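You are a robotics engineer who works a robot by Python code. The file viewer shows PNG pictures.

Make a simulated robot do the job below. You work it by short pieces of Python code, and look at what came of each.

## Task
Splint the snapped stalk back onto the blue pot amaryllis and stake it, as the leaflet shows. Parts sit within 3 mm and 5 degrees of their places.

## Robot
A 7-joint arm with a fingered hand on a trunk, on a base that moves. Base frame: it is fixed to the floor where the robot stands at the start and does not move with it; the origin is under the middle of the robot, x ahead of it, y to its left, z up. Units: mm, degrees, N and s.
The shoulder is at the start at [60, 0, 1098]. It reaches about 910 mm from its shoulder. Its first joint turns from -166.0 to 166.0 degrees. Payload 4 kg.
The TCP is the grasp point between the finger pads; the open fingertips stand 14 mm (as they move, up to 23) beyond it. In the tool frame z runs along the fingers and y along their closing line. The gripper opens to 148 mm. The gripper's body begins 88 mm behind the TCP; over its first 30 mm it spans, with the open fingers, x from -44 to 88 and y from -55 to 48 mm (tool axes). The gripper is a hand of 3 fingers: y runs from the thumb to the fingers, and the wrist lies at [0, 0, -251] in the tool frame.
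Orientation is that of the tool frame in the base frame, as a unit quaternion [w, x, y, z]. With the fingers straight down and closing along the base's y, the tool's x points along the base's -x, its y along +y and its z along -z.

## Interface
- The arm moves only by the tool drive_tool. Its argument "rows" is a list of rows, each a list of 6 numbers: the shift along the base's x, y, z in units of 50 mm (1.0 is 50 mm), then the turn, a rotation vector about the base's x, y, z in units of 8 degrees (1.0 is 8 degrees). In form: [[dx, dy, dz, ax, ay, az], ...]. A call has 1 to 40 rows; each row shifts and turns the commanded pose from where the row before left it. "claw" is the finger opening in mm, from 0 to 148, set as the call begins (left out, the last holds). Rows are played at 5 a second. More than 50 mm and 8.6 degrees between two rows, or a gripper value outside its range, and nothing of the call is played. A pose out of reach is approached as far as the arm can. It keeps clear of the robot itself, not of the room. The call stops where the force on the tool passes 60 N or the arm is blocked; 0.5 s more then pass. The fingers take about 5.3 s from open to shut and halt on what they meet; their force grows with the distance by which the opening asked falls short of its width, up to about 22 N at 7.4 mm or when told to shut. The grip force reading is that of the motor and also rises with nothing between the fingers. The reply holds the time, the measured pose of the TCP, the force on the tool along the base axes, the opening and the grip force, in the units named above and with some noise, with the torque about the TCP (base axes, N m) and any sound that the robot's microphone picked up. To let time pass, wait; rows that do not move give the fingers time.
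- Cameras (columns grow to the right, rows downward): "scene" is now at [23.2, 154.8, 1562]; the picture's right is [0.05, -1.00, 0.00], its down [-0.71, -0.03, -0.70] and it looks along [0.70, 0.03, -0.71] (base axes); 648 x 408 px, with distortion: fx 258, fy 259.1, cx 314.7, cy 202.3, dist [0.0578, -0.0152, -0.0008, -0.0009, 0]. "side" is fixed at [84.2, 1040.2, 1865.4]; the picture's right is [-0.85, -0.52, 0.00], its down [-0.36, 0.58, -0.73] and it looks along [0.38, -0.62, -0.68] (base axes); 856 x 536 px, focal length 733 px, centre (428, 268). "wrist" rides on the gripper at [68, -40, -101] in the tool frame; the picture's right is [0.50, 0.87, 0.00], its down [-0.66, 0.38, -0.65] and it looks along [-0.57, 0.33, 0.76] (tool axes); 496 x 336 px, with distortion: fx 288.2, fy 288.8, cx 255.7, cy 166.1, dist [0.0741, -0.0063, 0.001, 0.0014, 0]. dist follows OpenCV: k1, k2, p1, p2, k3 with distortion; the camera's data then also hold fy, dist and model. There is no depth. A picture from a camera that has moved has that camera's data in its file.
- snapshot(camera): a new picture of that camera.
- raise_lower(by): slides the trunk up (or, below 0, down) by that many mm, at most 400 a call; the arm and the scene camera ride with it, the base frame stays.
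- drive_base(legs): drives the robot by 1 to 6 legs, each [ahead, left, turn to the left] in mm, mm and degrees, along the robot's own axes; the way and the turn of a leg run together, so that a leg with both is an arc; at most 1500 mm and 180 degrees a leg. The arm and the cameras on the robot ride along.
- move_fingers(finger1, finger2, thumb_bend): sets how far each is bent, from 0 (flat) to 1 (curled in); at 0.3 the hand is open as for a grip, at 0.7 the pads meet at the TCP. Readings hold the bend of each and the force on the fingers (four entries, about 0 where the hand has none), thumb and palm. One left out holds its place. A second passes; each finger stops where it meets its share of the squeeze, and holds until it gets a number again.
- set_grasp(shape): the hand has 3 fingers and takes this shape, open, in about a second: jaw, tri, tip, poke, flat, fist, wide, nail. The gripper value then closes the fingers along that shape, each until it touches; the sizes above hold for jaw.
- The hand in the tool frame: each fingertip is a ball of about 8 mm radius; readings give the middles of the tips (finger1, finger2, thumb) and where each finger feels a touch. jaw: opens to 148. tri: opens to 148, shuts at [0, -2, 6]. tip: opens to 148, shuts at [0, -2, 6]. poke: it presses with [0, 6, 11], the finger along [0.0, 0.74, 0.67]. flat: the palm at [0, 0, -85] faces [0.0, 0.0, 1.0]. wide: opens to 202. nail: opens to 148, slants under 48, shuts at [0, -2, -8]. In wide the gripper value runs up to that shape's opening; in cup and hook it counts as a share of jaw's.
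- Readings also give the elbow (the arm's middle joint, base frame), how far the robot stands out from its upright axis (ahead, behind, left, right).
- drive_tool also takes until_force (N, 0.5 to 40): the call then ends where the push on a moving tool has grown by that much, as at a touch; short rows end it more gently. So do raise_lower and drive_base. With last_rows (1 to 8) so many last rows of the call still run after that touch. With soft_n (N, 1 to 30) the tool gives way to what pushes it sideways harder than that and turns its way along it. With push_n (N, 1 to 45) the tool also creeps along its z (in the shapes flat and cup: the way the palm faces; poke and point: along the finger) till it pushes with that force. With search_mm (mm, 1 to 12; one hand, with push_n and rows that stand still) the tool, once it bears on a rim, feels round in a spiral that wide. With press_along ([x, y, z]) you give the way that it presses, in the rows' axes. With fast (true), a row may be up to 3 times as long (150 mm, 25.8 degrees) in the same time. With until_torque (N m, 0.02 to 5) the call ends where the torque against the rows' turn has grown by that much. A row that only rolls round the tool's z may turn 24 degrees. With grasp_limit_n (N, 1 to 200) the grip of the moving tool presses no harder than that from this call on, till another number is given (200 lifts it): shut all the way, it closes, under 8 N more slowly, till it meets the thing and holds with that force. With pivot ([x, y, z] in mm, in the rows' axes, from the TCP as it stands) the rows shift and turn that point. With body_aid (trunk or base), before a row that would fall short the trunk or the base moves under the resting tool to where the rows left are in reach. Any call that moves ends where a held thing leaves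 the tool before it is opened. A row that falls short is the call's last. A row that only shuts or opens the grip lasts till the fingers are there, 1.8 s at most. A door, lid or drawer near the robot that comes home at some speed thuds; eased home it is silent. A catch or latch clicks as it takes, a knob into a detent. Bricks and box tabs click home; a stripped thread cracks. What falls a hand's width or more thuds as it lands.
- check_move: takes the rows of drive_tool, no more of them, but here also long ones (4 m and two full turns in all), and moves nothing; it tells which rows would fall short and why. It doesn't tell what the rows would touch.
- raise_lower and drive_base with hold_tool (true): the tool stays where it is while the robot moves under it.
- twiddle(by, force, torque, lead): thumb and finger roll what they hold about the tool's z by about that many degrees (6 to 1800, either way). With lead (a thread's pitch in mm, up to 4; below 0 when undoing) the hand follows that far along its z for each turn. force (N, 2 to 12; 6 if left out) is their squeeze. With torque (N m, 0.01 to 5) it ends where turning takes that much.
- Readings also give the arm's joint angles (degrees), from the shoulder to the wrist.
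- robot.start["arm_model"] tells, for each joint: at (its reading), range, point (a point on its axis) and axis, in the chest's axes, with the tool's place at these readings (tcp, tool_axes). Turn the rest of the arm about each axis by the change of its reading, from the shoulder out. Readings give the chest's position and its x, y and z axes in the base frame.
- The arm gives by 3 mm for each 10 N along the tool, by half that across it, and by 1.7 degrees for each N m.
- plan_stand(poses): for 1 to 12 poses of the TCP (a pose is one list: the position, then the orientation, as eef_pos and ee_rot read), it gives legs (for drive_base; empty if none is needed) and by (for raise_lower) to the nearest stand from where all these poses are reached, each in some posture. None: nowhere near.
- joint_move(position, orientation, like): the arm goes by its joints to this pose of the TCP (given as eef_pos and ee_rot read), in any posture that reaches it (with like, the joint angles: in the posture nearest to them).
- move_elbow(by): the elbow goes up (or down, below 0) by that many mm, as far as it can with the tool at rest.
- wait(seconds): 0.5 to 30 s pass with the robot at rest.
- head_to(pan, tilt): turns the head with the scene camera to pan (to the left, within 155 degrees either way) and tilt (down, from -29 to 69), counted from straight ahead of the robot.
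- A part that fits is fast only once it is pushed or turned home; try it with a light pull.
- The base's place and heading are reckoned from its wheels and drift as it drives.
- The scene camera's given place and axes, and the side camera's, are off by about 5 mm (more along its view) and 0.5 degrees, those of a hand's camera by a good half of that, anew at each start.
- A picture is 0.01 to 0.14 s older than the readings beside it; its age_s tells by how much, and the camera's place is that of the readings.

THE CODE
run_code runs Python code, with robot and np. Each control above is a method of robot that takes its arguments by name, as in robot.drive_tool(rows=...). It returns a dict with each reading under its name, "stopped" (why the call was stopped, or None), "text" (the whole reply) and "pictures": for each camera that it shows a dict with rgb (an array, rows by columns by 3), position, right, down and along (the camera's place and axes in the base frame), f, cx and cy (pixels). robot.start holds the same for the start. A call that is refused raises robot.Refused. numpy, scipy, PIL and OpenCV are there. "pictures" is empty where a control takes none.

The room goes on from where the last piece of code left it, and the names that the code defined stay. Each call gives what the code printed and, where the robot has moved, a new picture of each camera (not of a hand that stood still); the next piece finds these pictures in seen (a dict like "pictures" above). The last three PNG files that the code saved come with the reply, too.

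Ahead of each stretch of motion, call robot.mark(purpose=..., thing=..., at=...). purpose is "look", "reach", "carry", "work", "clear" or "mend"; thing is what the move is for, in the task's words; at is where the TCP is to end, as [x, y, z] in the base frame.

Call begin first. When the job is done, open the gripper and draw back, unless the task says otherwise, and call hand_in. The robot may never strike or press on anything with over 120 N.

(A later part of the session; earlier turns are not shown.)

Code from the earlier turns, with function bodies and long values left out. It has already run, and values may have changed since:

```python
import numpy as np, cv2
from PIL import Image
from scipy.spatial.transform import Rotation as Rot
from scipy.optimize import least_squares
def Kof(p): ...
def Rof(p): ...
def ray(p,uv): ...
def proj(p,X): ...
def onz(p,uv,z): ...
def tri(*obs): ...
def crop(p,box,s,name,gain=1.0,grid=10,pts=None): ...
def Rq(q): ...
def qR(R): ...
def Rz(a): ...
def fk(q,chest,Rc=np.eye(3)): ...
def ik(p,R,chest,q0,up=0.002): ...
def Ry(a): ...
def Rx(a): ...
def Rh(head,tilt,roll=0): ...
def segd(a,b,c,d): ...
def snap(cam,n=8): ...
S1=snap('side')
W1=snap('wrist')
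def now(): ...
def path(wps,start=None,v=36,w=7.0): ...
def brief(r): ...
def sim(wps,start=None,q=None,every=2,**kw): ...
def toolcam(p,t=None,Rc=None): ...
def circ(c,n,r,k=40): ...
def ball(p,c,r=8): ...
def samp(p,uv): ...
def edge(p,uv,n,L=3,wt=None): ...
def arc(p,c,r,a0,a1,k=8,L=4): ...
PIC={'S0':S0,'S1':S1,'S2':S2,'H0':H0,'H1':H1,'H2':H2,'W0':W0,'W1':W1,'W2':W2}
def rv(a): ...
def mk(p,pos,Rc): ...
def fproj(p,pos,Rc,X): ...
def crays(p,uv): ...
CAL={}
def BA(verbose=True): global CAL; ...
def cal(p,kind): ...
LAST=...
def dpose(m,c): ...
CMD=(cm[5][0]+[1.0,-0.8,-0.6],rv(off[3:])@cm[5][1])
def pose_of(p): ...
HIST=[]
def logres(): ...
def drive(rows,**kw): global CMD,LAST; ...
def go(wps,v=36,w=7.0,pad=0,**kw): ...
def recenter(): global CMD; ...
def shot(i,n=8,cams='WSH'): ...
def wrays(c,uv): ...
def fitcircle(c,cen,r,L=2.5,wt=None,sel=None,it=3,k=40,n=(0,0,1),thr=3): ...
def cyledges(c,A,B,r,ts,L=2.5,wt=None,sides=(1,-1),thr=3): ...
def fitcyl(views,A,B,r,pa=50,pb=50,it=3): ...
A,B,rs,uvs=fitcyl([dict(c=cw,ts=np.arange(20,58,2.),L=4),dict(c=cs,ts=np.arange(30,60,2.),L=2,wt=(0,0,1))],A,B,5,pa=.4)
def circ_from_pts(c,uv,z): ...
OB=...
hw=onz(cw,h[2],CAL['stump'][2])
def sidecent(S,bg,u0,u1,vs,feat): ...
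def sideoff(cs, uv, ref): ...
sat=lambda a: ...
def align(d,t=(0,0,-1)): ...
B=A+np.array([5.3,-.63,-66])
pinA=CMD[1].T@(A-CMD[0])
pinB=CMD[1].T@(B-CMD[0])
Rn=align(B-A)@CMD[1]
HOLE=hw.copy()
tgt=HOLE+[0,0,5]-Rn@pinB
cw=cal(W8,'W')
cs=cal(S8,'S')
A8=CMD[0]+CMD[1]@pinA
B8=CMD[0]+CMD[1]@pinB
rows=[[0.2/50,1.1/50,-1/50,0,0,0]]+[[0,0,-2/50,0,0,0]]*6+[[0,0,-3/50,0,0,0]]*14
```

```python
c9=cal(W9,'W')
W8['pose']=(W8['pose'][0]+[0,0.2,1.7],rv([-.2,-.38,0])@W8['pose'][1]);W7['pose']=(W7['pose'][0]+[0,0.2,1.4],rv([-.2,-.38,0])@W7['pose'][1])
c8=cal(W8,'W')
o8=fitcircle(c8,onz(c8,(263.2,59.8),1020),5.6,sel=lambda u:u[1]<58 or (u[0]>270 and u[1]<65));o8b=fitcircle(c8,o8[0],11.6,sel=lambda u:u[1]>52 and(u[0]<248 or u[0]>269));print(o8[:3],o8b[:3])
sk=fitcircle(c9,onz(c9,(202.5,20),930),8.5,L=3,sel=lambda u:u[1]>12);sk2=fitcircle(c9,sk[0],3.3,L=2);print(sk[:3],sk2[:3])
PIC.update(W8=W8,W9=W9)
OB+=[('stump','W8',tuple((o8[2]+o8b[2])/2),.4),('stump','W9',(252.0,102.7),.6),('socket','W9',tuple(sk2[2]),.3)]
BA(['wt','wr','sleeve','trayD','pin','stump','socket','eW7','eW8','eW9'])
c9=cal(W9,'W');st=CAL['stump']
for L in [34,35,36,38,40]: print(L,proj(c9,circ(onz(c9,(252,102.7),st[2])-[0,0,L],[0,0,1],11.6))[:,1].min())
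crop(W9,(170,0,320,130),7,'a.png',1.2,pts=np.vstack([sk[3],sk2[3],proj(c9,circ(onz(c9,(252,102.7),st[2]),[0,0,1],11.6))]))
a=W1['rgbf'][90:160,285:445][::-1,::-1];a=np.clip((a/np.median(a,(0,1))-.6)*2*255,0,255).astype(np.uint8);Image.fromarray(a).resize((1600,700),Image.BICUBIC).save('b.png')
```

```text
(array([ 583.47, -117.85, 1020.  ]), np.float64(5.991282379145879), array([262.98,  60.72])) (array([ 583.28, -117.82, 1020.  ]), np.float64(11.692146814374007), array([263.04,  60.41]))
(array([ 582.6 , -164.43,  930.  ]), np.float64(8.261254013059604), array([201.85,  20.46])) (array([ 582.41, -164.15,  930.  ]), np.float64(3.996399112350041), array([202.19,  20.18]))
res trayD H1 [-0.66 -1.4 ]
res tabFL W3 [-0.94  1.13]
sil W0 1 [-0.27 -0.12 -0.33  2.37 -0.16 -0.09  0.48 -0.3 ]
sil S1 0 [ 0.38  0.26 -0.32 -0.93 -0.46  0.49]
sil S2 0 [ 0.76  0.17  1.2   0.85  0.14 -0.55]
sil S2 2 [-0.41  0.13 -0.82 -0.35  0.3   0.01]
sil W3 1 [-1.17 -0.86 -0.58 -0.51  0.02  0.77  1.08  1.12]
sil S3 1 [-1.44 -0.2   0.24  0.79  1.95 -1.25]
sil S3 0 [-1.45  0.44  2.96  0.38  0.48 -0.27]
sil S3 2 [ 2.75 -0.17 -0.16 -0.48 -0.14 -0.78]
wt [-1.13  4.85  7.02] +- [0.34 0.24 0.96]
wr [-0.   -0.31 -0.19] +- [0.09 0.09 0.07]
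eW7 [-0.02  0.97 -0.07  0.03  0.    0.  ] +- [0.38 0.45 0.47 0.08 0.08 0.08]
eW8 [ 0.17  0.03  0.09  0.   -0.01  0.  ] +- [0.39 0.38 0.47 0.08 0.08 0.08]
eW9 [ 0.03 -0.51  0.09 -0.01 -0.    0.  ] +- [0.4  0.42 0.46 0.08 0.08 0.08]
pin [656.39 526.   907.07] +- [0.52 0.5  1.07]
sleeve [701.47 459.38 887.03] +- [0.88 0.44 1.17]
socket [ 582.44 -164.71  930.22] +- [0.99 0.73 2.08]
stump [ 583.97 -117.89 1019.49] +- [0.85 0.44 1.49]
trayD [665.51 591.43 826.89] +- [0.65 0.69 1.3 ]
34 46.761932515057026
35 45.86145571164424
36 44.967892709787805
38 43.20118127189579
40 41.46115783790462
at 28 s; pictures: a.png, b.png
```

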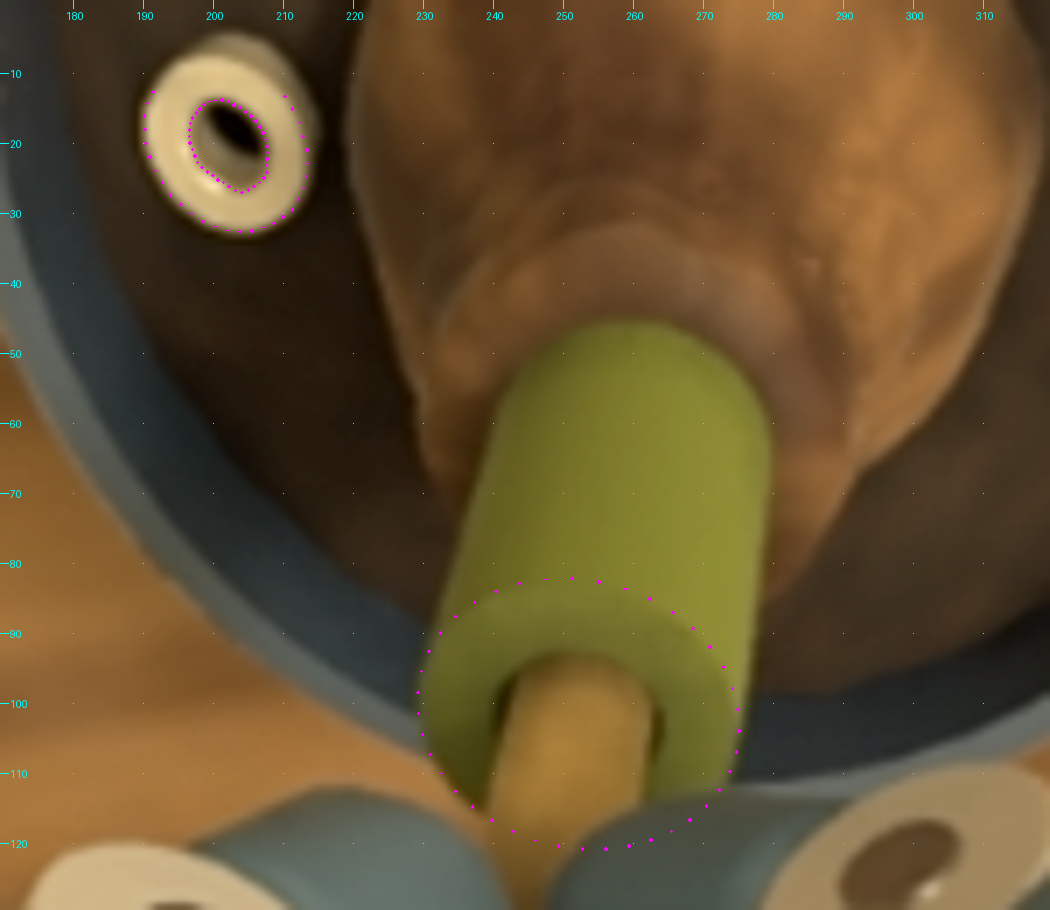

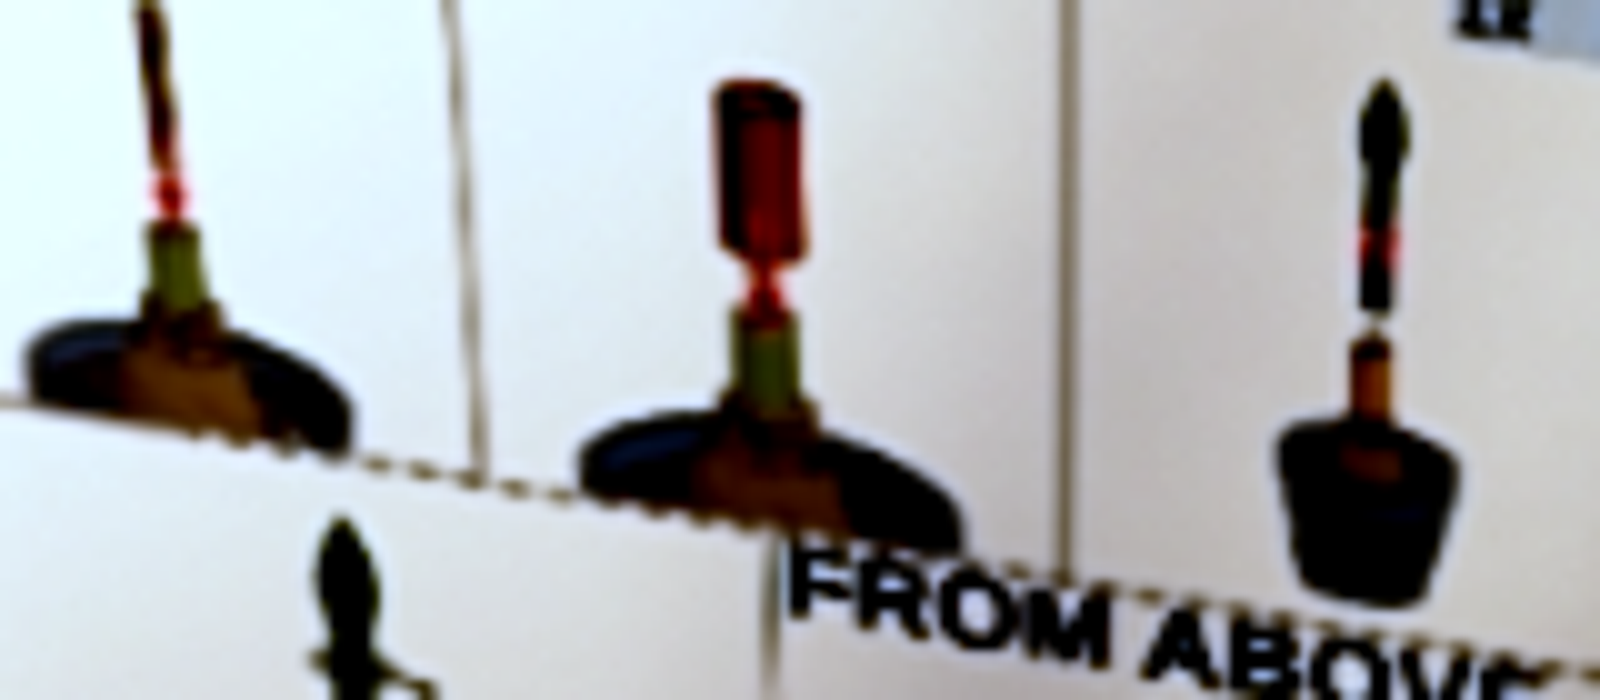

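```python
RING=CAL['ring'];STK=(CAL['stakehold']-[0,0,50],CAL['staketop']);LT=(CAL['leafTR'],CAL['leafTL']);print(RING,STK,LT)
Rsl=Rh(22,12);GS=CAL['sleeve']-[0,0,15];tps=GS-6*Rsl[:,2]
wp=[(CMD[0]+[0,0,45],None),([600,-60,1135],Rh(-26,11)),([638,230,1150],Rh(3,12)),([648,410,1095],Rh(19,12)),([672,452,1005],Rsl),(tps+[-1,0,52],Rsl)]
sim(wp+[(tps,Rsl)])
```

```text
[ 750.58  385.28 1062.1 ] (array([778.88, 343.15, 826.89]), array([ 777.34,  346.21, 1063.24])) (array([ 512.72,  206.05, 1085.48]), array([ 377.56,  603.37, 1084.32]))
0 [ 583. -114. 1056.] [ 31.  42.  -0.  68.  -2.  61. -88.] 0.0 elb [ 278.   80. 1375.] leaf: fore 340 hand 319 cam 314 | ring hand 525 cam 542
2 [ 583. -114. 1090.] [ 31.  40.  -0.  64.  -2.  66. -89.] 0.0 elb [ 274.   82. 1381.] leaf: fore 357 hand 325 cam 323 | ring hand 528 cam 549
4 [ 598.  -70. 1133.] [ 28.  37.  -0.  63.  -0.  70. -91.] 0.0 elb [ 268.  103. 1396.] leaf: fore 364 hand 292 cam 307 | ring hand 485 cam 526
6 [ 611.   -2. 1141.] [ 21.  33.  -0.  68.   1.  68. -91.] 0.0 elb [ 262.  132. 1411.] leaf: fore 349 hand 237 cam 263 | ring hand 419 cam 480
8 [ 621.   67. 1146.] [ 15.  30.  -0.  71.   1.  67. -92.] 0.0 elb [ 258.  158. 1420.] leaf: fore 332 hand 187 cam 222 | ring hand 354 cam 435
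10 [ 629.  136. 1149.] [  8.  29.  -0.  73.   1.  66. -92.] 0.0 elb [ 257.  183. 1424.] leaf: fore 319 hand 150 cam 187 | ring hand 291 cam 391
12 [ 636.  205. 1150.] [  0.  29.  -0.  72.   0.  67. -91.] 0.0 elb [ 260.  207. 1423.] leaf: fore 315 hand 139 cam 165 | ring hand 231 cam 351
14 [ 640.  274. 1146.] [ -6.  31.  -0.  70.   0.  67. -91.] 0.0 elb [ 266.  232. 1418.] leaf: fore 313 hand 155 cam 157 | ring hand 177 cam 314
16 [ 643.  342. 1129.] [-13.  34.  -0.  68.   0.  66. -90.] 0.0 elb [ 277.  258. 1406.] leaf: fore 299 hand 173 cam 151 | ring hand 134 cam 272
18 [ 647.  404. 1099.] [-19.  39.  -0.  65.   0.  64. -90.] 0.0 elb [ 292.  285. 1386.] leaf: fore 275 hand 190 cam 142 | ring hand 112 cam 229
20 [ 661.  441. 1043.] [-21.  47.  -0.  61.   0.  60. -90.] 0.0 elb [ 315.  307. 1352.] leaf: fore 232 hand 203 cam 131 | ring hand 107 cam 181
22 [683. 456. 979.] [-22.  56.  -0.  55.   0.  57. -90.] 0.0 elb [ 342.  320. 1306.] leaf: fore 182 hand 214 cam 148 | ring hand 105 cam 142
24 [700. 459. 913.] [-21.  65.  -0.  49.   0.  54. -91.] 0.0 elb [ 362.  326. 1255.] leaf: fore 132 hand 217 cam 183 | ring hand 101 cam 137
26 [700. 459. 878.] [-21.  69.  -0.  48.   0.  51. -91.] 0.0 elb [ 368.  328. 1236.] leaf: fore 108 hand 210 cam 201 | ring hand 104 cam 155
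26 every row is in reach
fingertips at the last pose, as now bent (base frame): [[692.0, 459.0, 869.0], [707.0, 466.0, 873.0], [705.0, 448.0, 871.0]]
at 28 s; pictures: scene, wrist, side
```

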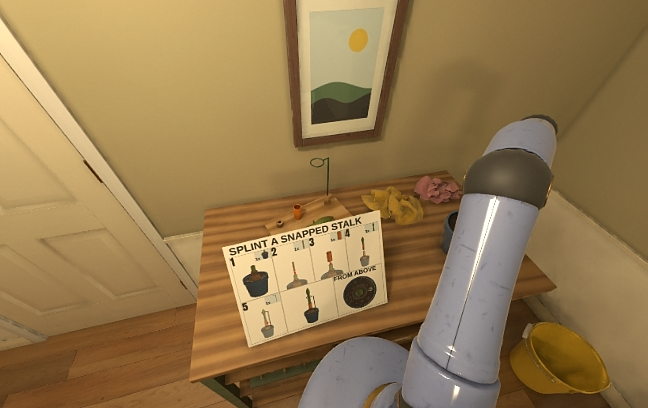

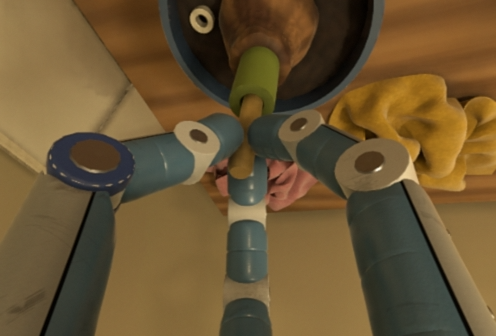

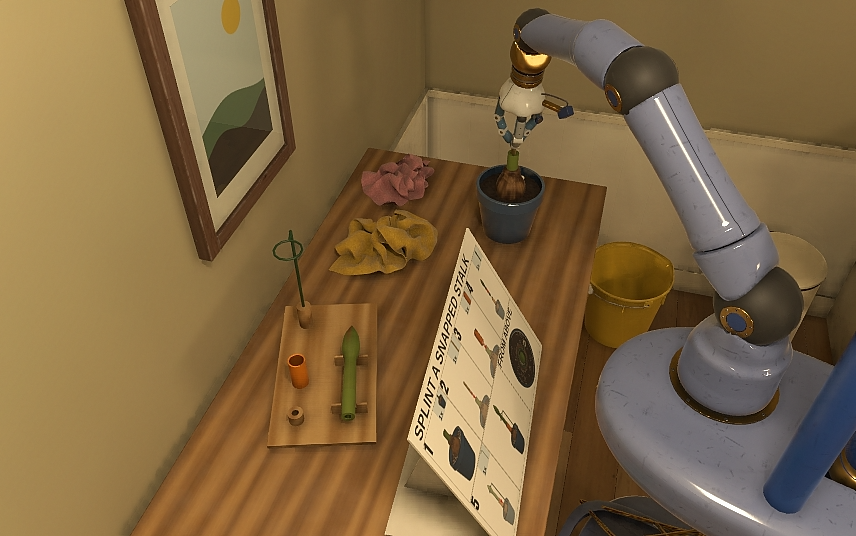

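```python
robot.mark(purpose='clear',thing='splint pin',at=(CMD[0]+[0,0,45]).tolist())
drive([[0]*6]*2,claw=28)
if LAST['grip_width']>18 and max(LAST['finger forces'])<0.6:
    wp=[(CMD[0]+[0,0,45],None),([600,-60,1135],Rh(-26,11)),([634,230,1150],Rh(3,12)),([638,415,1095],Rh(19,12)),([662,460,1005],Rsl),(tps+[-5,2,50],Rsl)]
    robot.mark(purpose='reach',thing='orange sleeve',at=tps.tolist())
    HIST.clear()
    go(wp,claw=48,pad=2)
shot(11)
c=cal(W11,'W');crop(W11,(0,0,496,336),3,'a.png',1.2,grid=20,pts=proj(c,circ(CAL['sleeve'],[0,0,1],12.5)))
crop(S11,(485,110,545,185),10,'c.png',1.2)
```

```text
stop: None
  clock 29.5;  eef_pos [582.4, -116.4, 1054.2];  contact_force [-0.1, 0.1, -0.3];  mean force [-0.08, -0.09, 1.19];  ft_torque [0.0, 0.0, -0.02];  grip_width 28.2;  grip_force 0.1;  bend [0.63, 0.63, 0.63];  finger forces [0.1, 0.1, 0.0, 0.0, 0.0, 0.1];  fingertips [[18.6, 10.8, 6.1], [-19.1, 11.2, 6.2], [0.6, -22.8, 6.1]];  joint angles [17.1, 43.8, -25.0, 67.9, 17.7, 61.8, -100.0];  elbow [302.2, 118.5, 1365.2];  joints allow a turn about the tool's z of [290.0, -90.0];  chest position [3.9, 208.9, 1147.4];
CMD [ 582.84 -114.24 1055.46] res [ 1.3   0.08 -1.17 -0.05  0.04 -0.07] [-0.44 -2.16 -1.26  0.03 -0.01  0.04]
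stop: None
  clock 35.0;  eef_pos [694.9, 459.0, 926.8];  contact_force [0.0, 0.5, 0.3];  mean force [-0.01, 0.33, 0.14];  ft_torque [0.01, 0.02, 0.01];  grip_width 47.8;  grip_force 0.0;  bend [0.57, 0.57, 0.57];  finger forces [0.0, 0.0, 0.0, 0.1, 0.0, 0.0];  fingertips [[27.4, 16.2, 5.6], [-28.3, 15.9, 6.4], [-0.7, -32.1, 5.5]];  joint angles [-24.5, 63.6, -6.4, 49.7, 7.0, 55.4, -93.3];  elbow [359.0, 337.4, 1263.8];  joints allow a turn about the tool's z of [280.0, -90.0];  chest position [3.8, 209.1, 1147.0];
CMD [695.31 460.92 927.89] res [ 0.61 -1.05 -1.63 -0.17  0.29 -0.16] [-0.41 -1.92 -1.09 -0.19  0.39  0.01]
at 35 s; pictures: scene, wrist, side, a.png, c.png
```

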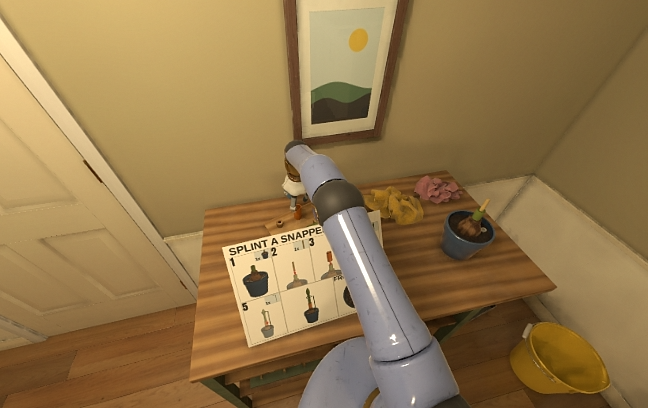

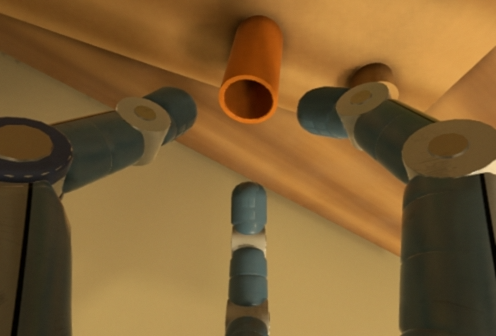

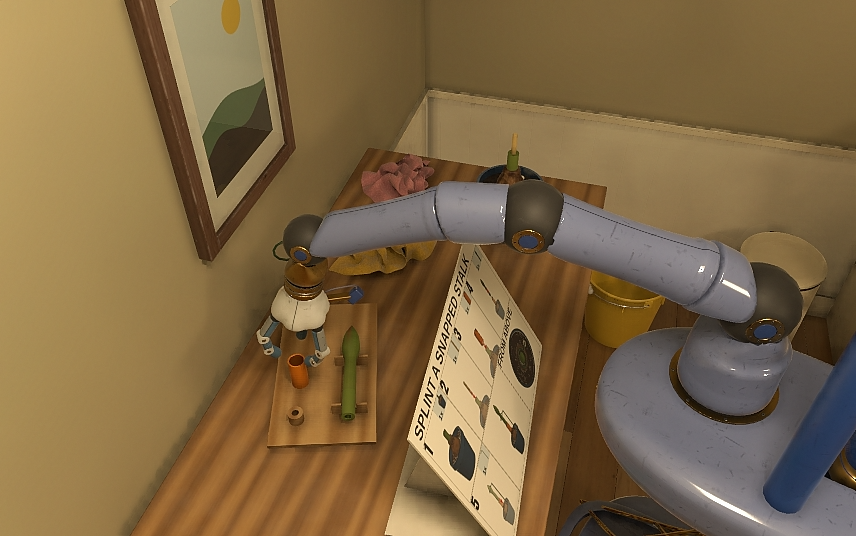

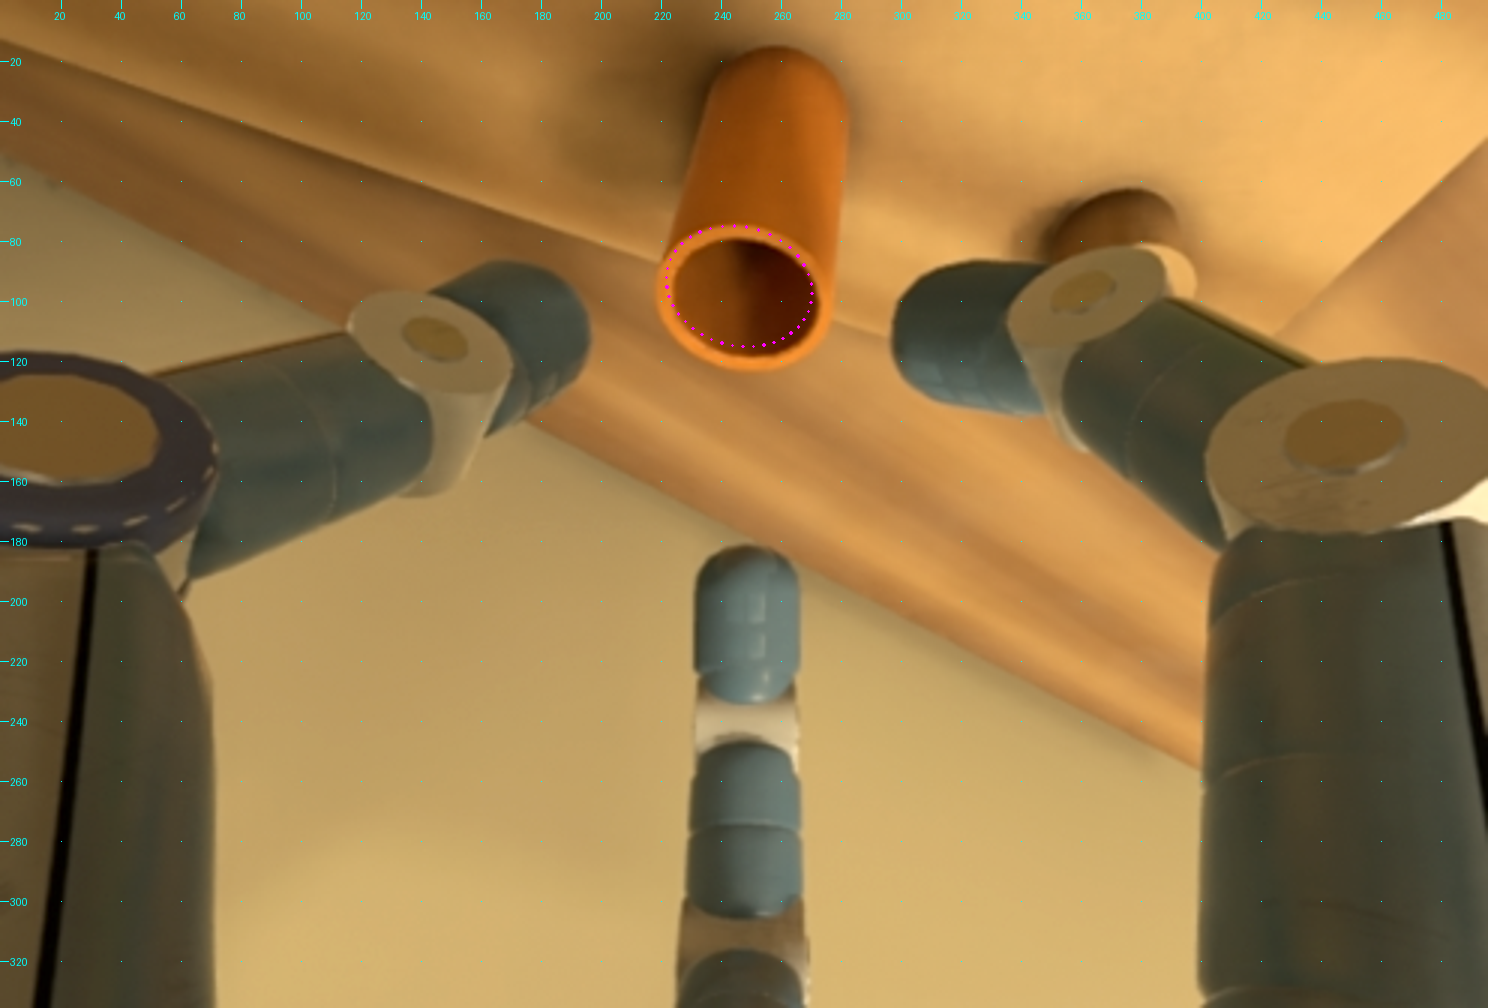

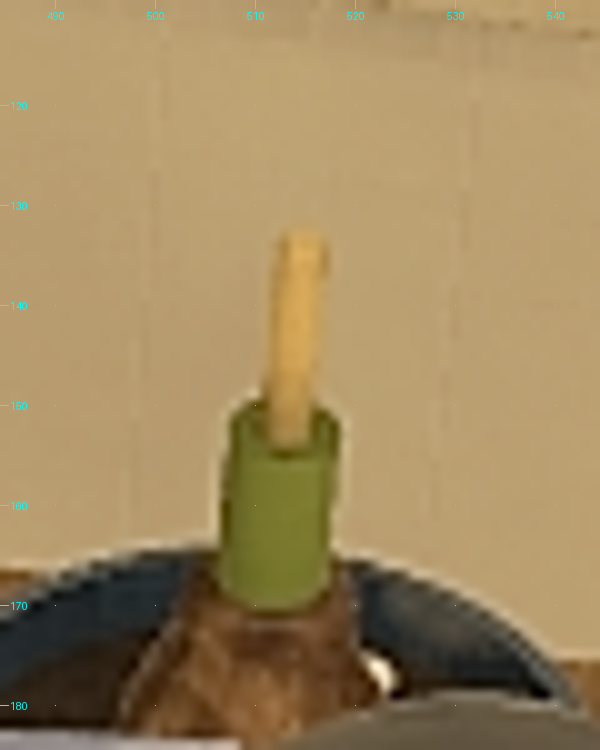

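```python
recenter();W11['pose']=CMD
c=cal(W11,'W');s11=fitcircle(c,onz(c,(248,98.5),887),12.5);print(s11[:3],s11[4])
GS=s11[0]-[0,0,15];tps=GS-Rsl@[0,-0.4,6];print(tps)
go([(tps+[0,0,28],Rsl),(tps,Rsl)],v=18,pad=1,claw=42)
shot(12,cams='W');c=cal(W12,'W');s12=fitcircle(c,s11[0],12.5,L=4);print(s12[:3],s12[4])
crop(W12,(130,30,400,250),4,'a.png',1.1,pts=s12[3])
e=s12[0]-s11[0]
if np.linalg.norm(e)<2:
    drive([[e[0]/50,e[1]/50,0,0,0,0]]+[[0]*6]*6,claw=0,grasp_limit_n=14)
shot(13,cams='WS')
crop(W13,(130,30,400,250),4,'b.png',1.1,pts=s12[3])
```

```text
recentered by [ 0.1  -1.48 -1.36 -0.18  0.34 -0.07] 2
(array([701.19, 459.55, 887.  ]), np.float64(12.532479611213946), array([247.92, 100.24])) 0.06811587712118339
[699.88 459.45 877.87]
stop: None
  clock 36.4;  eef_pos [699.1, 460.6, 877.5];  contact_force [0.4, -0.4, 0.5];  ft_torque [-0.01, 0.02, 0.0];  grip_width 41.4;  grip_force 0.0;  bend [0.59, 0.59, 0.59];  finger forces [0.0, 0.0, 0.0, 0.0, 0.0, 0.0];  fingertips [[25.0, 15.7, 6.0], [-25.0, 14.7, 6.3], [-0.2, -29.4, 6.3]];  joint angles [-24.1, 68.7, -5.8, 48.3, 6.7, 51.1, -93.2];  elbow [360.0, 337.1, 1237.1];  joints allow a turn about the tool's z of [280.0, -90.0];  chest position [3.8, 209.2, 1147.0];
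CMD [699.88 459.45 877.87] res [ 0.47  0.83 -1.39 -0.21 -0.19 -0.1 ] [-0.78  1.15 -0.37 -0.18 -0.2  -0.11]
(array([702.16, 460.19, 887.  ]), np.float64(12.64327987950179), array([240.88, 174.22])) 0.0996110717923937
stop: None
  clock 37.9;  eef_pos [699.3, 460.6, 877.6];  contact_force [0.9, 0.3, -0.1];  mean force [0.0, 0.2, 0.4];  ft_torque [0.03, 0.02, -0.03];  grip_width 25.6;  grip_force 13.9;  bend [0.64, 0.64, 0.63];  finger forces [12.3, 12.0, 0.1, 0.1, 12.5, 0.0];  fingertips [[17.3, 10.5, 5.4], [-16.0, 10.6, 4.8], [0.4, -19.9, 5.5]];  touch [[12.7, 7.6, 4.9], [-12.1, 6.7, 5.2], [0.3, -15.4, 4.4]];  joint angles [-24.1, 68.7, -5.9, 48.4, 6.7, 51.0, -93.2];  elbow [360.0, 337.1, 1237.1];  joints allow a turn about the tool's z of [280.0, -90.0];  chest position [3.9, 209.1, 1146.9];
CMD [700.86 460.1  877.87] res [-0.36  0.08 -1.17 -0.21 -0.22 -0.09] [-1.56  0.5  -0.27 -0.18 -0.2  -0.11]
at 38 s; pictures: scene, wrist, side, a.png, b.png
```

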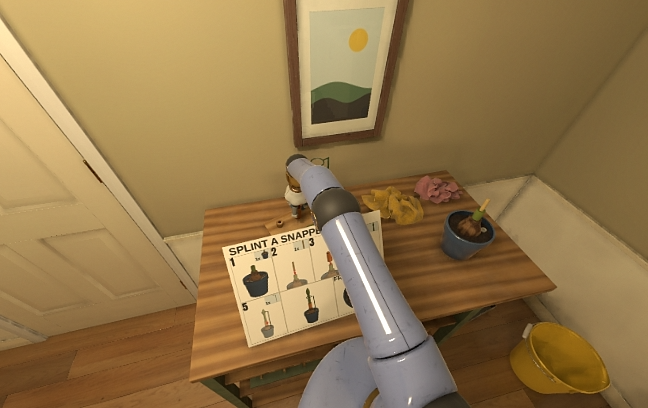

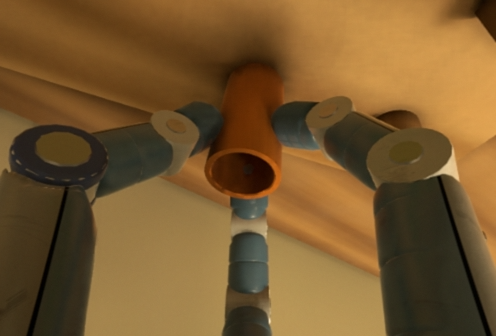

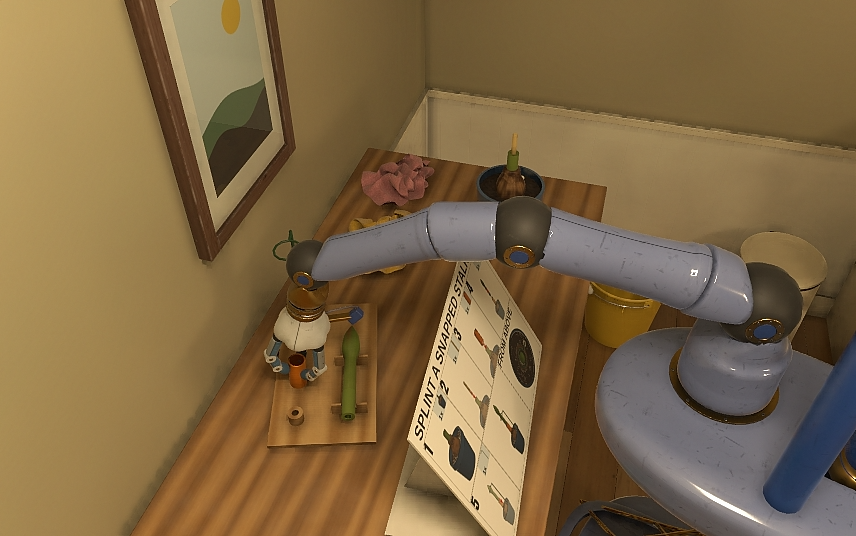

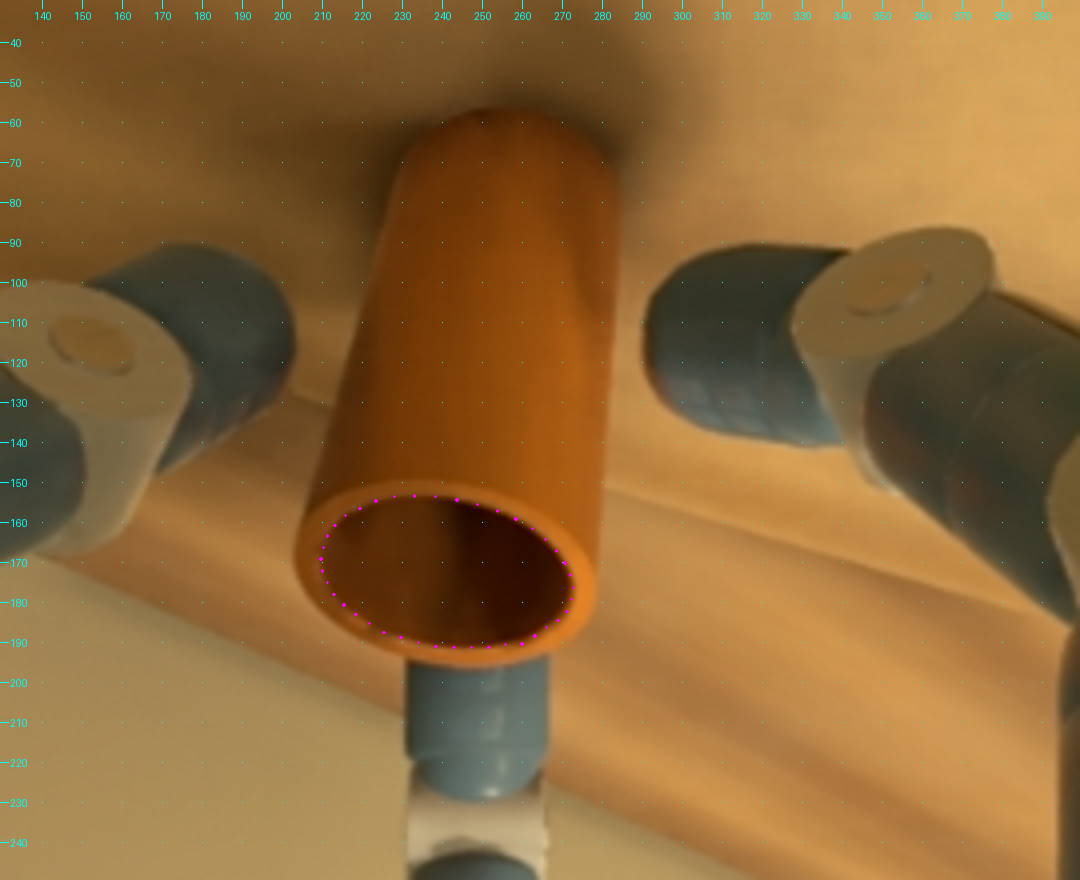

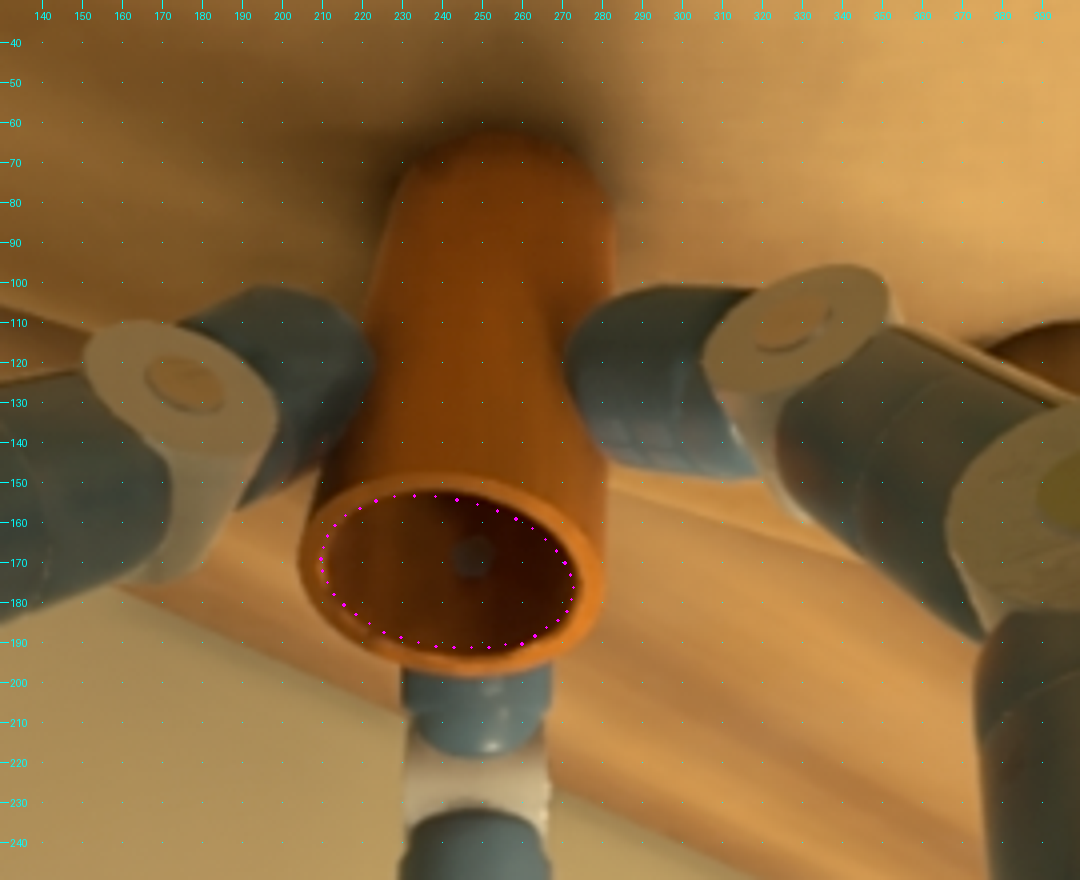

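```python
def circedges(c,cen,n,r,L=2.5,sel=None,k=48,wt=None,thr=2.5):
    a=proj(c,circ(cen,n,r,k));t=np.roll(a,-1,0)-np.roll(a,1,0);nn=np.c_[t[:,1],-t[:,0]];nn*=np.sign(((a-a.mean(0))*nn).sum(1))[:,None]
    E=[edge(c,u,m,L,wt) for u,m in zip(a,nn) if sel is None or sel(u,m/np.linalg.norm(m))];return np.array([e for e,g in E if g>thr]).reshape(-1,2)
def circres(c,d,cen,n,r):
    X=c['position']+d*(((cen-c['position'])@n)/(d@n))[:,None];return np.linalg.norm(X-cen,axis=1)-r
def fitsleeve(p,A,ax,Ls=60.,ri=12.55,ro=15.1,free=False):
    c=cal(p,'T');A=np.array(A,float);ax=np.array(ax,float)
    for L in [5,3,2,1.5]:
        U=[circedges(c,A,ax,ri,min(L,2.5),wt=(1,0,0)),circedges(c,A,ax,ro,min(L,2.5),lambda u,m:m[1]>.2,wt=(-.5,0,1)),circedges(c,A+ax*Ls,ax,ro,L,lambda u,m:m[1]<-.3,wt=(-1,.3,.5),thr=1),cyledges(c,A,A+ax,ro,np.r_[2,4,np.arange(36,58,2.)],min(L,3),wt=(-.6,.3,1),thr=1.5)]
        D=[wrays(c,u) for u in U]
        def f(x):
            a=x[:3];n=np.r_[x[3:5],1];n/=np.linalg.norm(n);m=np.cross(D[3],n);m/=np.linalg.norm(m,axis=1)[:,None]
            g=a+n*(5.3-a[2])/n[2]
            return np.r_[circres(c,D[0],a,n,ri),circres(c,D[1],a,n,ro),2*circres(c,D[2],a+n*Ls,n,ro),np.abs(m@(a-c['position']))-ro,(0 if free else 1.5)*g[:2]]
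        s=least_squares(f,np.r_[A,ax[:2]/ax[2]],loss='soft_l1',f_scale=.2);A=s.x[:3];ax=np.r_[s.x[3:5],1];ax/=np.linalg.norm(ax)
    print('sleeve top',A,'axis deg',np.degrees(ax[:2]),'at grip',A+ax*(5.3-A[2])/ax[2],'med',np.median(np.abs(s.fun)),[len(u) for u in U])
    return A,ax,np.vstack(U)
p,R=W12['pose'];A0=R.T@(s12[0]-p);ax0=R.T@[0,0,-1];print(A0,np.degrees(ax0))
fitsleeve(W12,A0,ax0,free=True)
p,R=W11['pose'];print(R.T@(s11[0]-p));fitsleeve(W11,R.T@(s11[0]-p),ax0,free=True)
sA,sax,U=fitsleeve(W13,A0,Ry(-4)@ax0)
crop(W13,(170,40,330,210),6,'b.png',1.3,pts=U)
```

```text
[-4.24 -0.17 -8.43] [11.91 -0.   56.04]
sleeve top [-3.43 -0.59 -9.61] axis deg [11.53  0.21] at grip [-0.36 -0.54  5.3 ] med 0.18230984192473088 [48, 24, 15, 26]
[ 2.67 -2.02 39.81]
sleeve top [ 1.86 -1.71 41.17] axis deg [9.63 1.08] at grip [-4.26 -2.39  5.3 ] med 0.14598334813912572 [48, 22, 13, 26]
sleeve top [ -2.41  -0.38 -10.66] axis deg [7.59 0.97] at grip [-0.28 -0.1   5.3 ] med 0.17580338965364284 [48, 24, 17, 18]
at 38 s; pictures: b.png
```

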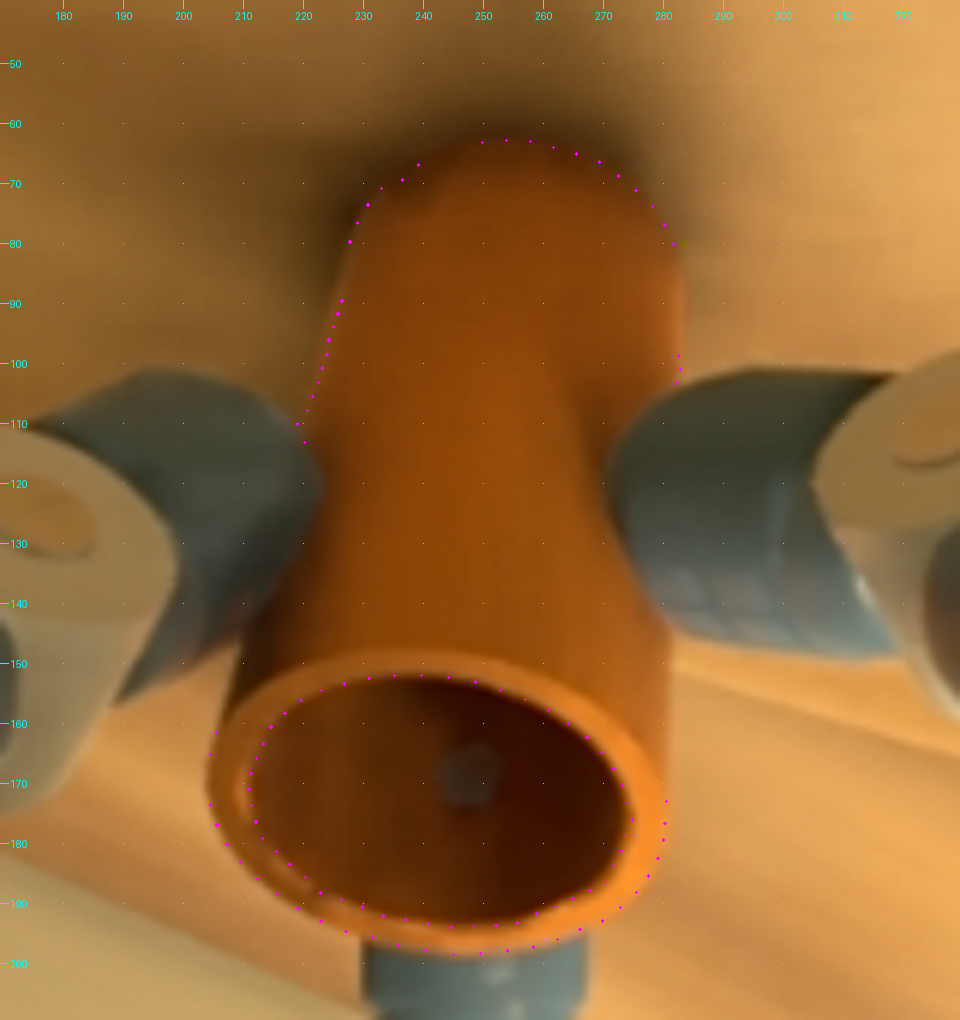

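```python
recenter()
ST=CAL['stump'].copy()
R0=Rh(-32,7);Rs=align(R0@sax)@R0
t1=ST+[0,0,60]-Rs@(sA+60*sax);print(t1)
wp=[(CMD[0]+[-3,1,42],None),([662,460,1005],Rsl),([638,415,1095],Rh(19,12)),([634,230,1155],Rh(3,11)),([598,-60,1153],Rh(-26,9)),(t1,Rs)]
rows,pp,rr=path(wp,CMD);t=robot.check_move(rows=rows)['text'];print(t)
if t.startswith('every'):
    robot.mark(purpose='carry',thing='orange sleeve',at=(t1-[0,0,95]).tolist())
    HIST.clear();go(wp,pad=2);recenter()
    shot(14,cams='WS')
    sA,sax,U=fitsleeve(W14,sA,sax)
    c=cal(W14,'W');crop(W14,(170,0,330,210),5,'b.png',1.3,pts=np.vstack([U,proj(c,circ(ST,[0,0,1],11.6))]))
    crop(S14,(485,90,545,185),10,'c.png',1.2,pts=proj(cal(S14,'S'),[ST+[0,0,z] for z in range(-30,130,10)]))
```

```text
recentered by [-0.37  0.43 -0.53 -0.13 -0.13 -0.07] 6
[ 583.24 -117.2  1128.6 ]
every row is in reach
fingertips at the last pose, as now bent (base frame): [[575.0, -100.0, 1120.0], [603.0, -118.0, 1126.0], [573.0, -135.0, 1123.0]]
stop: None
  clock 43.6;  eef_pos [583.3, -117.4, 1129.4];  contact_force [0.5, -0.3, -0.2];  mean force [-0.21, -0.37, -0.3];  ft_torque [0.01, -0.03, 0.0];  grip_width 25.0;  grip_force 13.6;  bend [0.64, 0.64, 0.63];  finger forces [12.1, 11.9, 0.0, 0.0, 13.4, 0.0];  fingertips [[17.3, 10.5, 5.4], [-16.0, 10.6, 4.8], [0.4, -19.9, 5.5]];  touch [[12.9, 7.0, 6.2], [-12.4, 7.3, 4.5], [0.3, -15.4, 5.9]];  joint angles [20.1, 43.7, -24.6, 53.8, 17.0, 77.3, -98.0];  elbow [299.6, 108.5, 1368.7];  joints allow a turn about the tool's z of [280.0, -80.0];  chest position [3.8, 208.9, 1147.2];
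CMD [ 583.24 -117.2  1128.6 ] res [ 0.52  0.33 -0.43 -0.23 -0.42 -0.07] [ 0.06 -0.2   0.8  -0.32 -0.45  0.05]
recentered by [ 0.29  0.07  0.19 -0.27 -0.43 -0.01] 2
sleeve top [ -2.28  -0.57 -10.75] axis deg [8.01 0.7 ] at grip [-0.01 -0.37  5.3 ] med 0.18406312083363208 [48, 24, 19, 19]
at 44 s; pictures: scene, wrist, side, b.png, c.png
```

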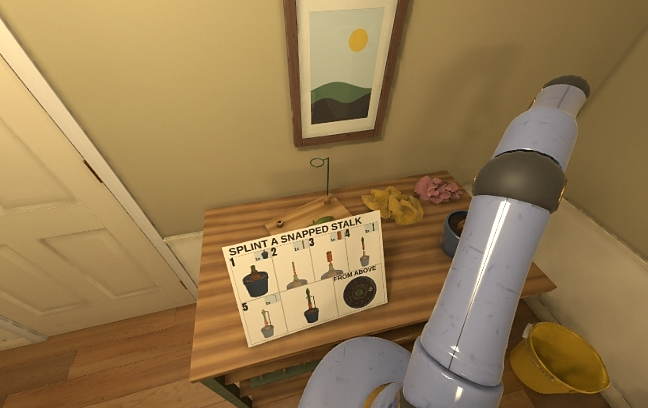

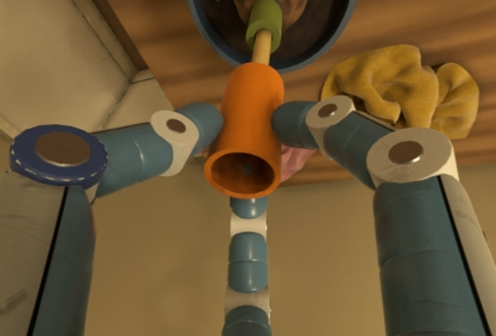

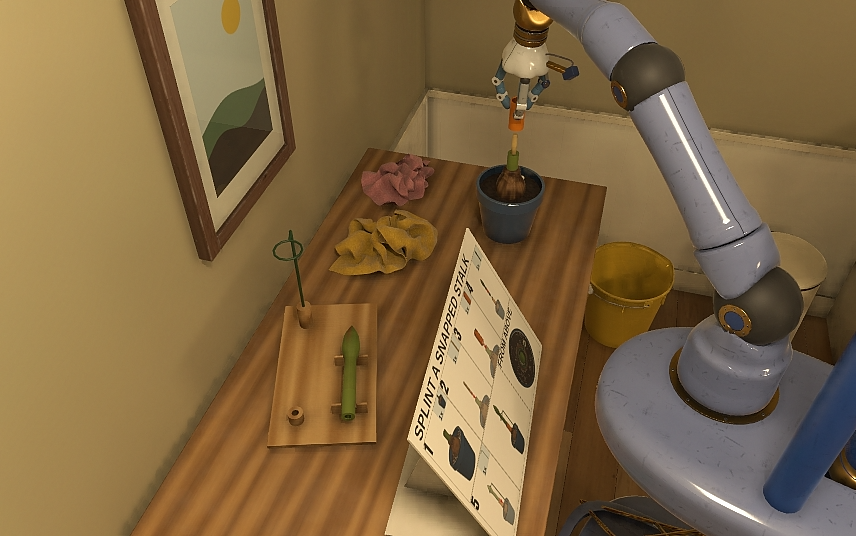

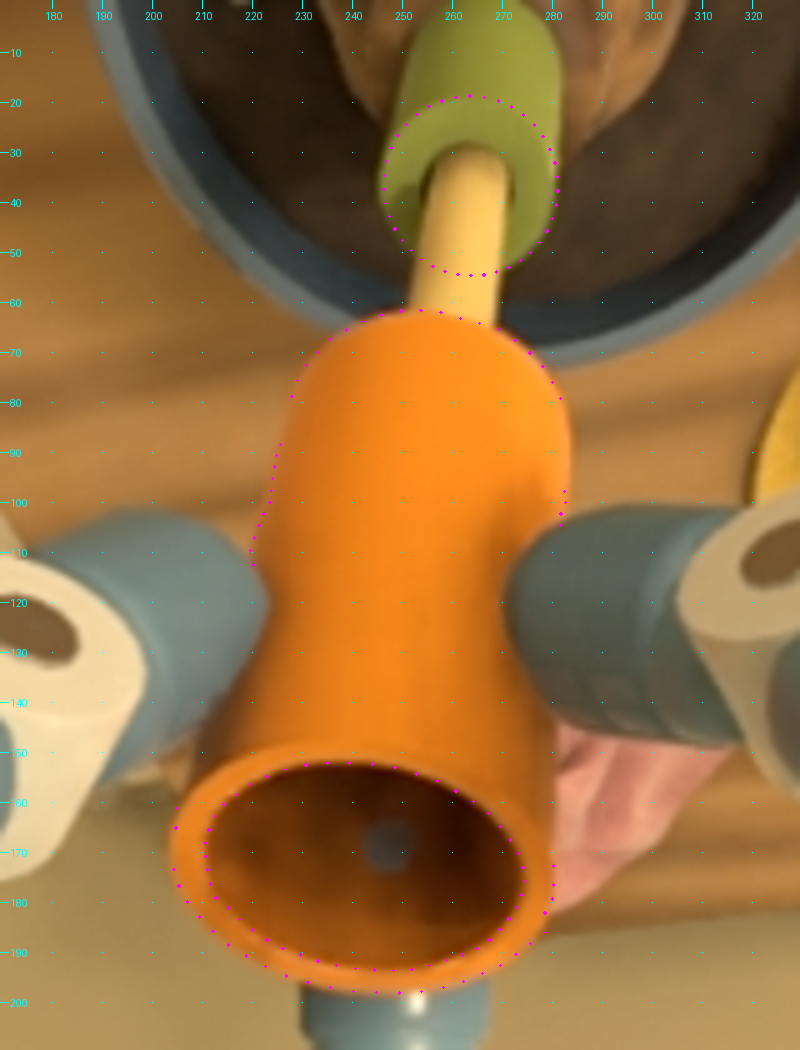

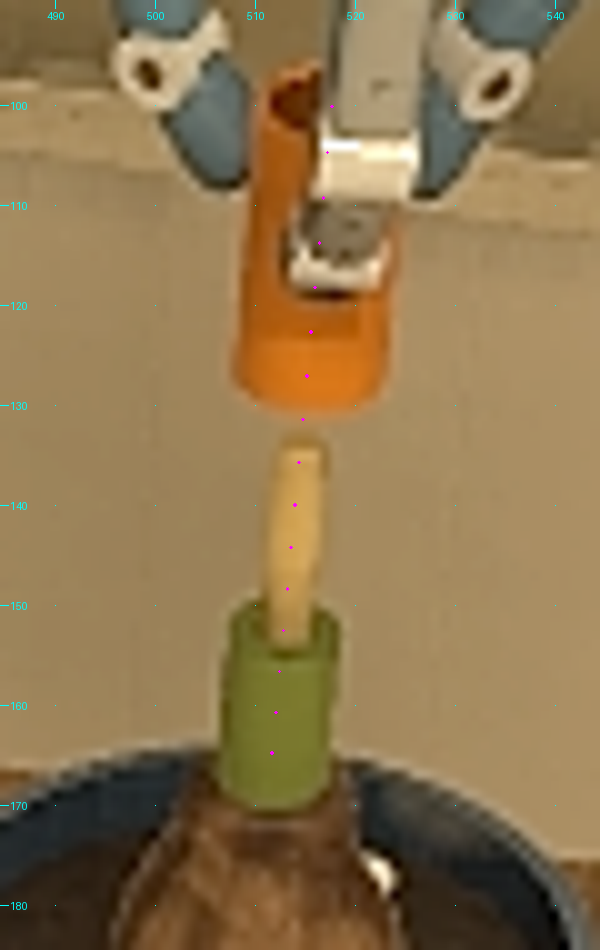

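```python
c=cal(W14,'W');st=fitcircle(c,ST,11.6,sel=lambda u:u[1]>30 and(u[0]<251 or u[0]>272));print(st[:3])
Rs=align(CMD[1]@sax)@CMD[1]
t2=np.r_[st[0][:2]*.5+ST[:2]*.5,ST[2]+8]-Rs@(sA+60*sax);print(t2)
go([(t2,Rs)],v=16,pad=2)
shot(15,cams='WS')
sA,sax,U=fitsleeve(W15,sA,sax)
cw=cal(W15,'W');cs=cal(S15,'S');Bs=CMD[0]+CMD[1]@(sA+60*sax)
def stumpfit(cw,ST,ts):
    b=ST-[0,0,35.7]
    for L in [3,2,1.5]:
        u1=circedges(cw,b,np.array([0,0,1.]),11.6,L,lambda u,m:m[1]<-.2,wt=(1,-1.3,0),thr=1);u2=cyledges(cw,b+[0,0,35.7],b,11.6,ts,L,wt=(1,-1.3,0),thr=1)
        d1=wrays(cw,u1);m=np.cross(wrays(cw,u2),[0,0,1]);m/=np.linalg.norm(m,axis=1)[:,None]
        s=least_squares(lambda x:np.r_[circres(cw,d1,np.r_[x[:2],b[2]],np.array([0,0,1.]),x[2]),np.abs(m@(np.r_[x[:2],b[2]]-cw['position']))-x[2]],np.r_[b[:2],11.6],loss='soft_l1',f_scale=.2);b=np.r_[s.x[:2],b[2]]
    return b,s.x[2],np.vstack([u1,u2])
b,r_,U2=stumpfit(cw,ST,np.arange(12,34,2.));print('stump',b,r_,'sleeve bottom',Bs,'diff',b-Bs)
print('check on W8',stumpfit(cal(W8,'W'),ST,np.arange(12,34,2.))[:2],onz(cal(W8,'W'),(263,60.55),ST[2]))
crop(W15,(200,20,310,130),8,'b.png',1.3,pts=np.vstack([U,U2]))
uv=sidecent(S15,S1,500,528,range(141,149),sat);print(sideoff(cs,uv,ST)[0].T)
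crop(S15,(485,110,545,185),12,'c.png',1.2,pts=proj(cs,[ST+[0,0,z] for z in range(-30,130,10)]))
```

```text
(array([ 583.83, -118.29, 1019.49]), np.float64(11.771127126151256), array([263.  ,  37.36]))
[ 583.49 -117.32 1076.52]
stop: None
  clock 45.3;  eef_pos [584.7, -117.6, 1077.2];  contact_force [-0.3, 0.6, 0.1];  mean force [0.12, 0.15, -0.28];  ft_torque [0.0, 0.02, 0.03];  grip_width 25.1;  grip_force 13.9;  bend [0.64, 0.64, 0.63];  finger forces [12.2, 11.5, 0.0, 0.1, 13.7, 0.1];  fingertips [[16.3, 9.2, 5.6], [-16.0, 10.6, 4.8], [0.4, -19.9, 5.5]];  touch [[13.2, 6.4, 6.9], [-11.4, 7.0, 5.1], [-0.1, -15.3, 6.3]];  joint angles [19.8, 45.0, -23.4, 60.8, 17.5, 69.5, -99.0];  elbow [305.8, 105.4, 1360.8];  joints allow a turn about the tool's z of [290.0, -80.0];  chest position [3.8, 208.9, 1147.2];
CMD [ 583.49 -117.32 1076.52] res [ 0.02 -1.    0.03  0.25  0.17 -0.14] [ 1.21 -0.28  0.68  0.25  0.    0.1 ]
sleeve top [ -2.35  -0.7  -10.85] axis deg [8.16 0.83] at grip [-0.02 -0.46  5.3 ] med 0.11927898713225105 [48, 24, 19, 18]
stump [ 583.7  -118.76  983.79] 11.730934898348378 sleeve bottom [ 583.81 -118.02 1027.6 ] diff [ -0.11  -0.74 -43.81]
check on W8 (array([ 583.73, -117.96,  983.79]), np.float64(11.63310248044398)) [ 583.69 -117.91 1019.49]
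[[   7.2     1.27    0.97    0.33    0.67    0.5     0.36    0.24]
 [1046.5  1044.66 1042.32 1040.   1037.59 1035.22 1032.84 1030.46]]
at 45 s; pictures: scene, wrist, side, b.png, c.png
```

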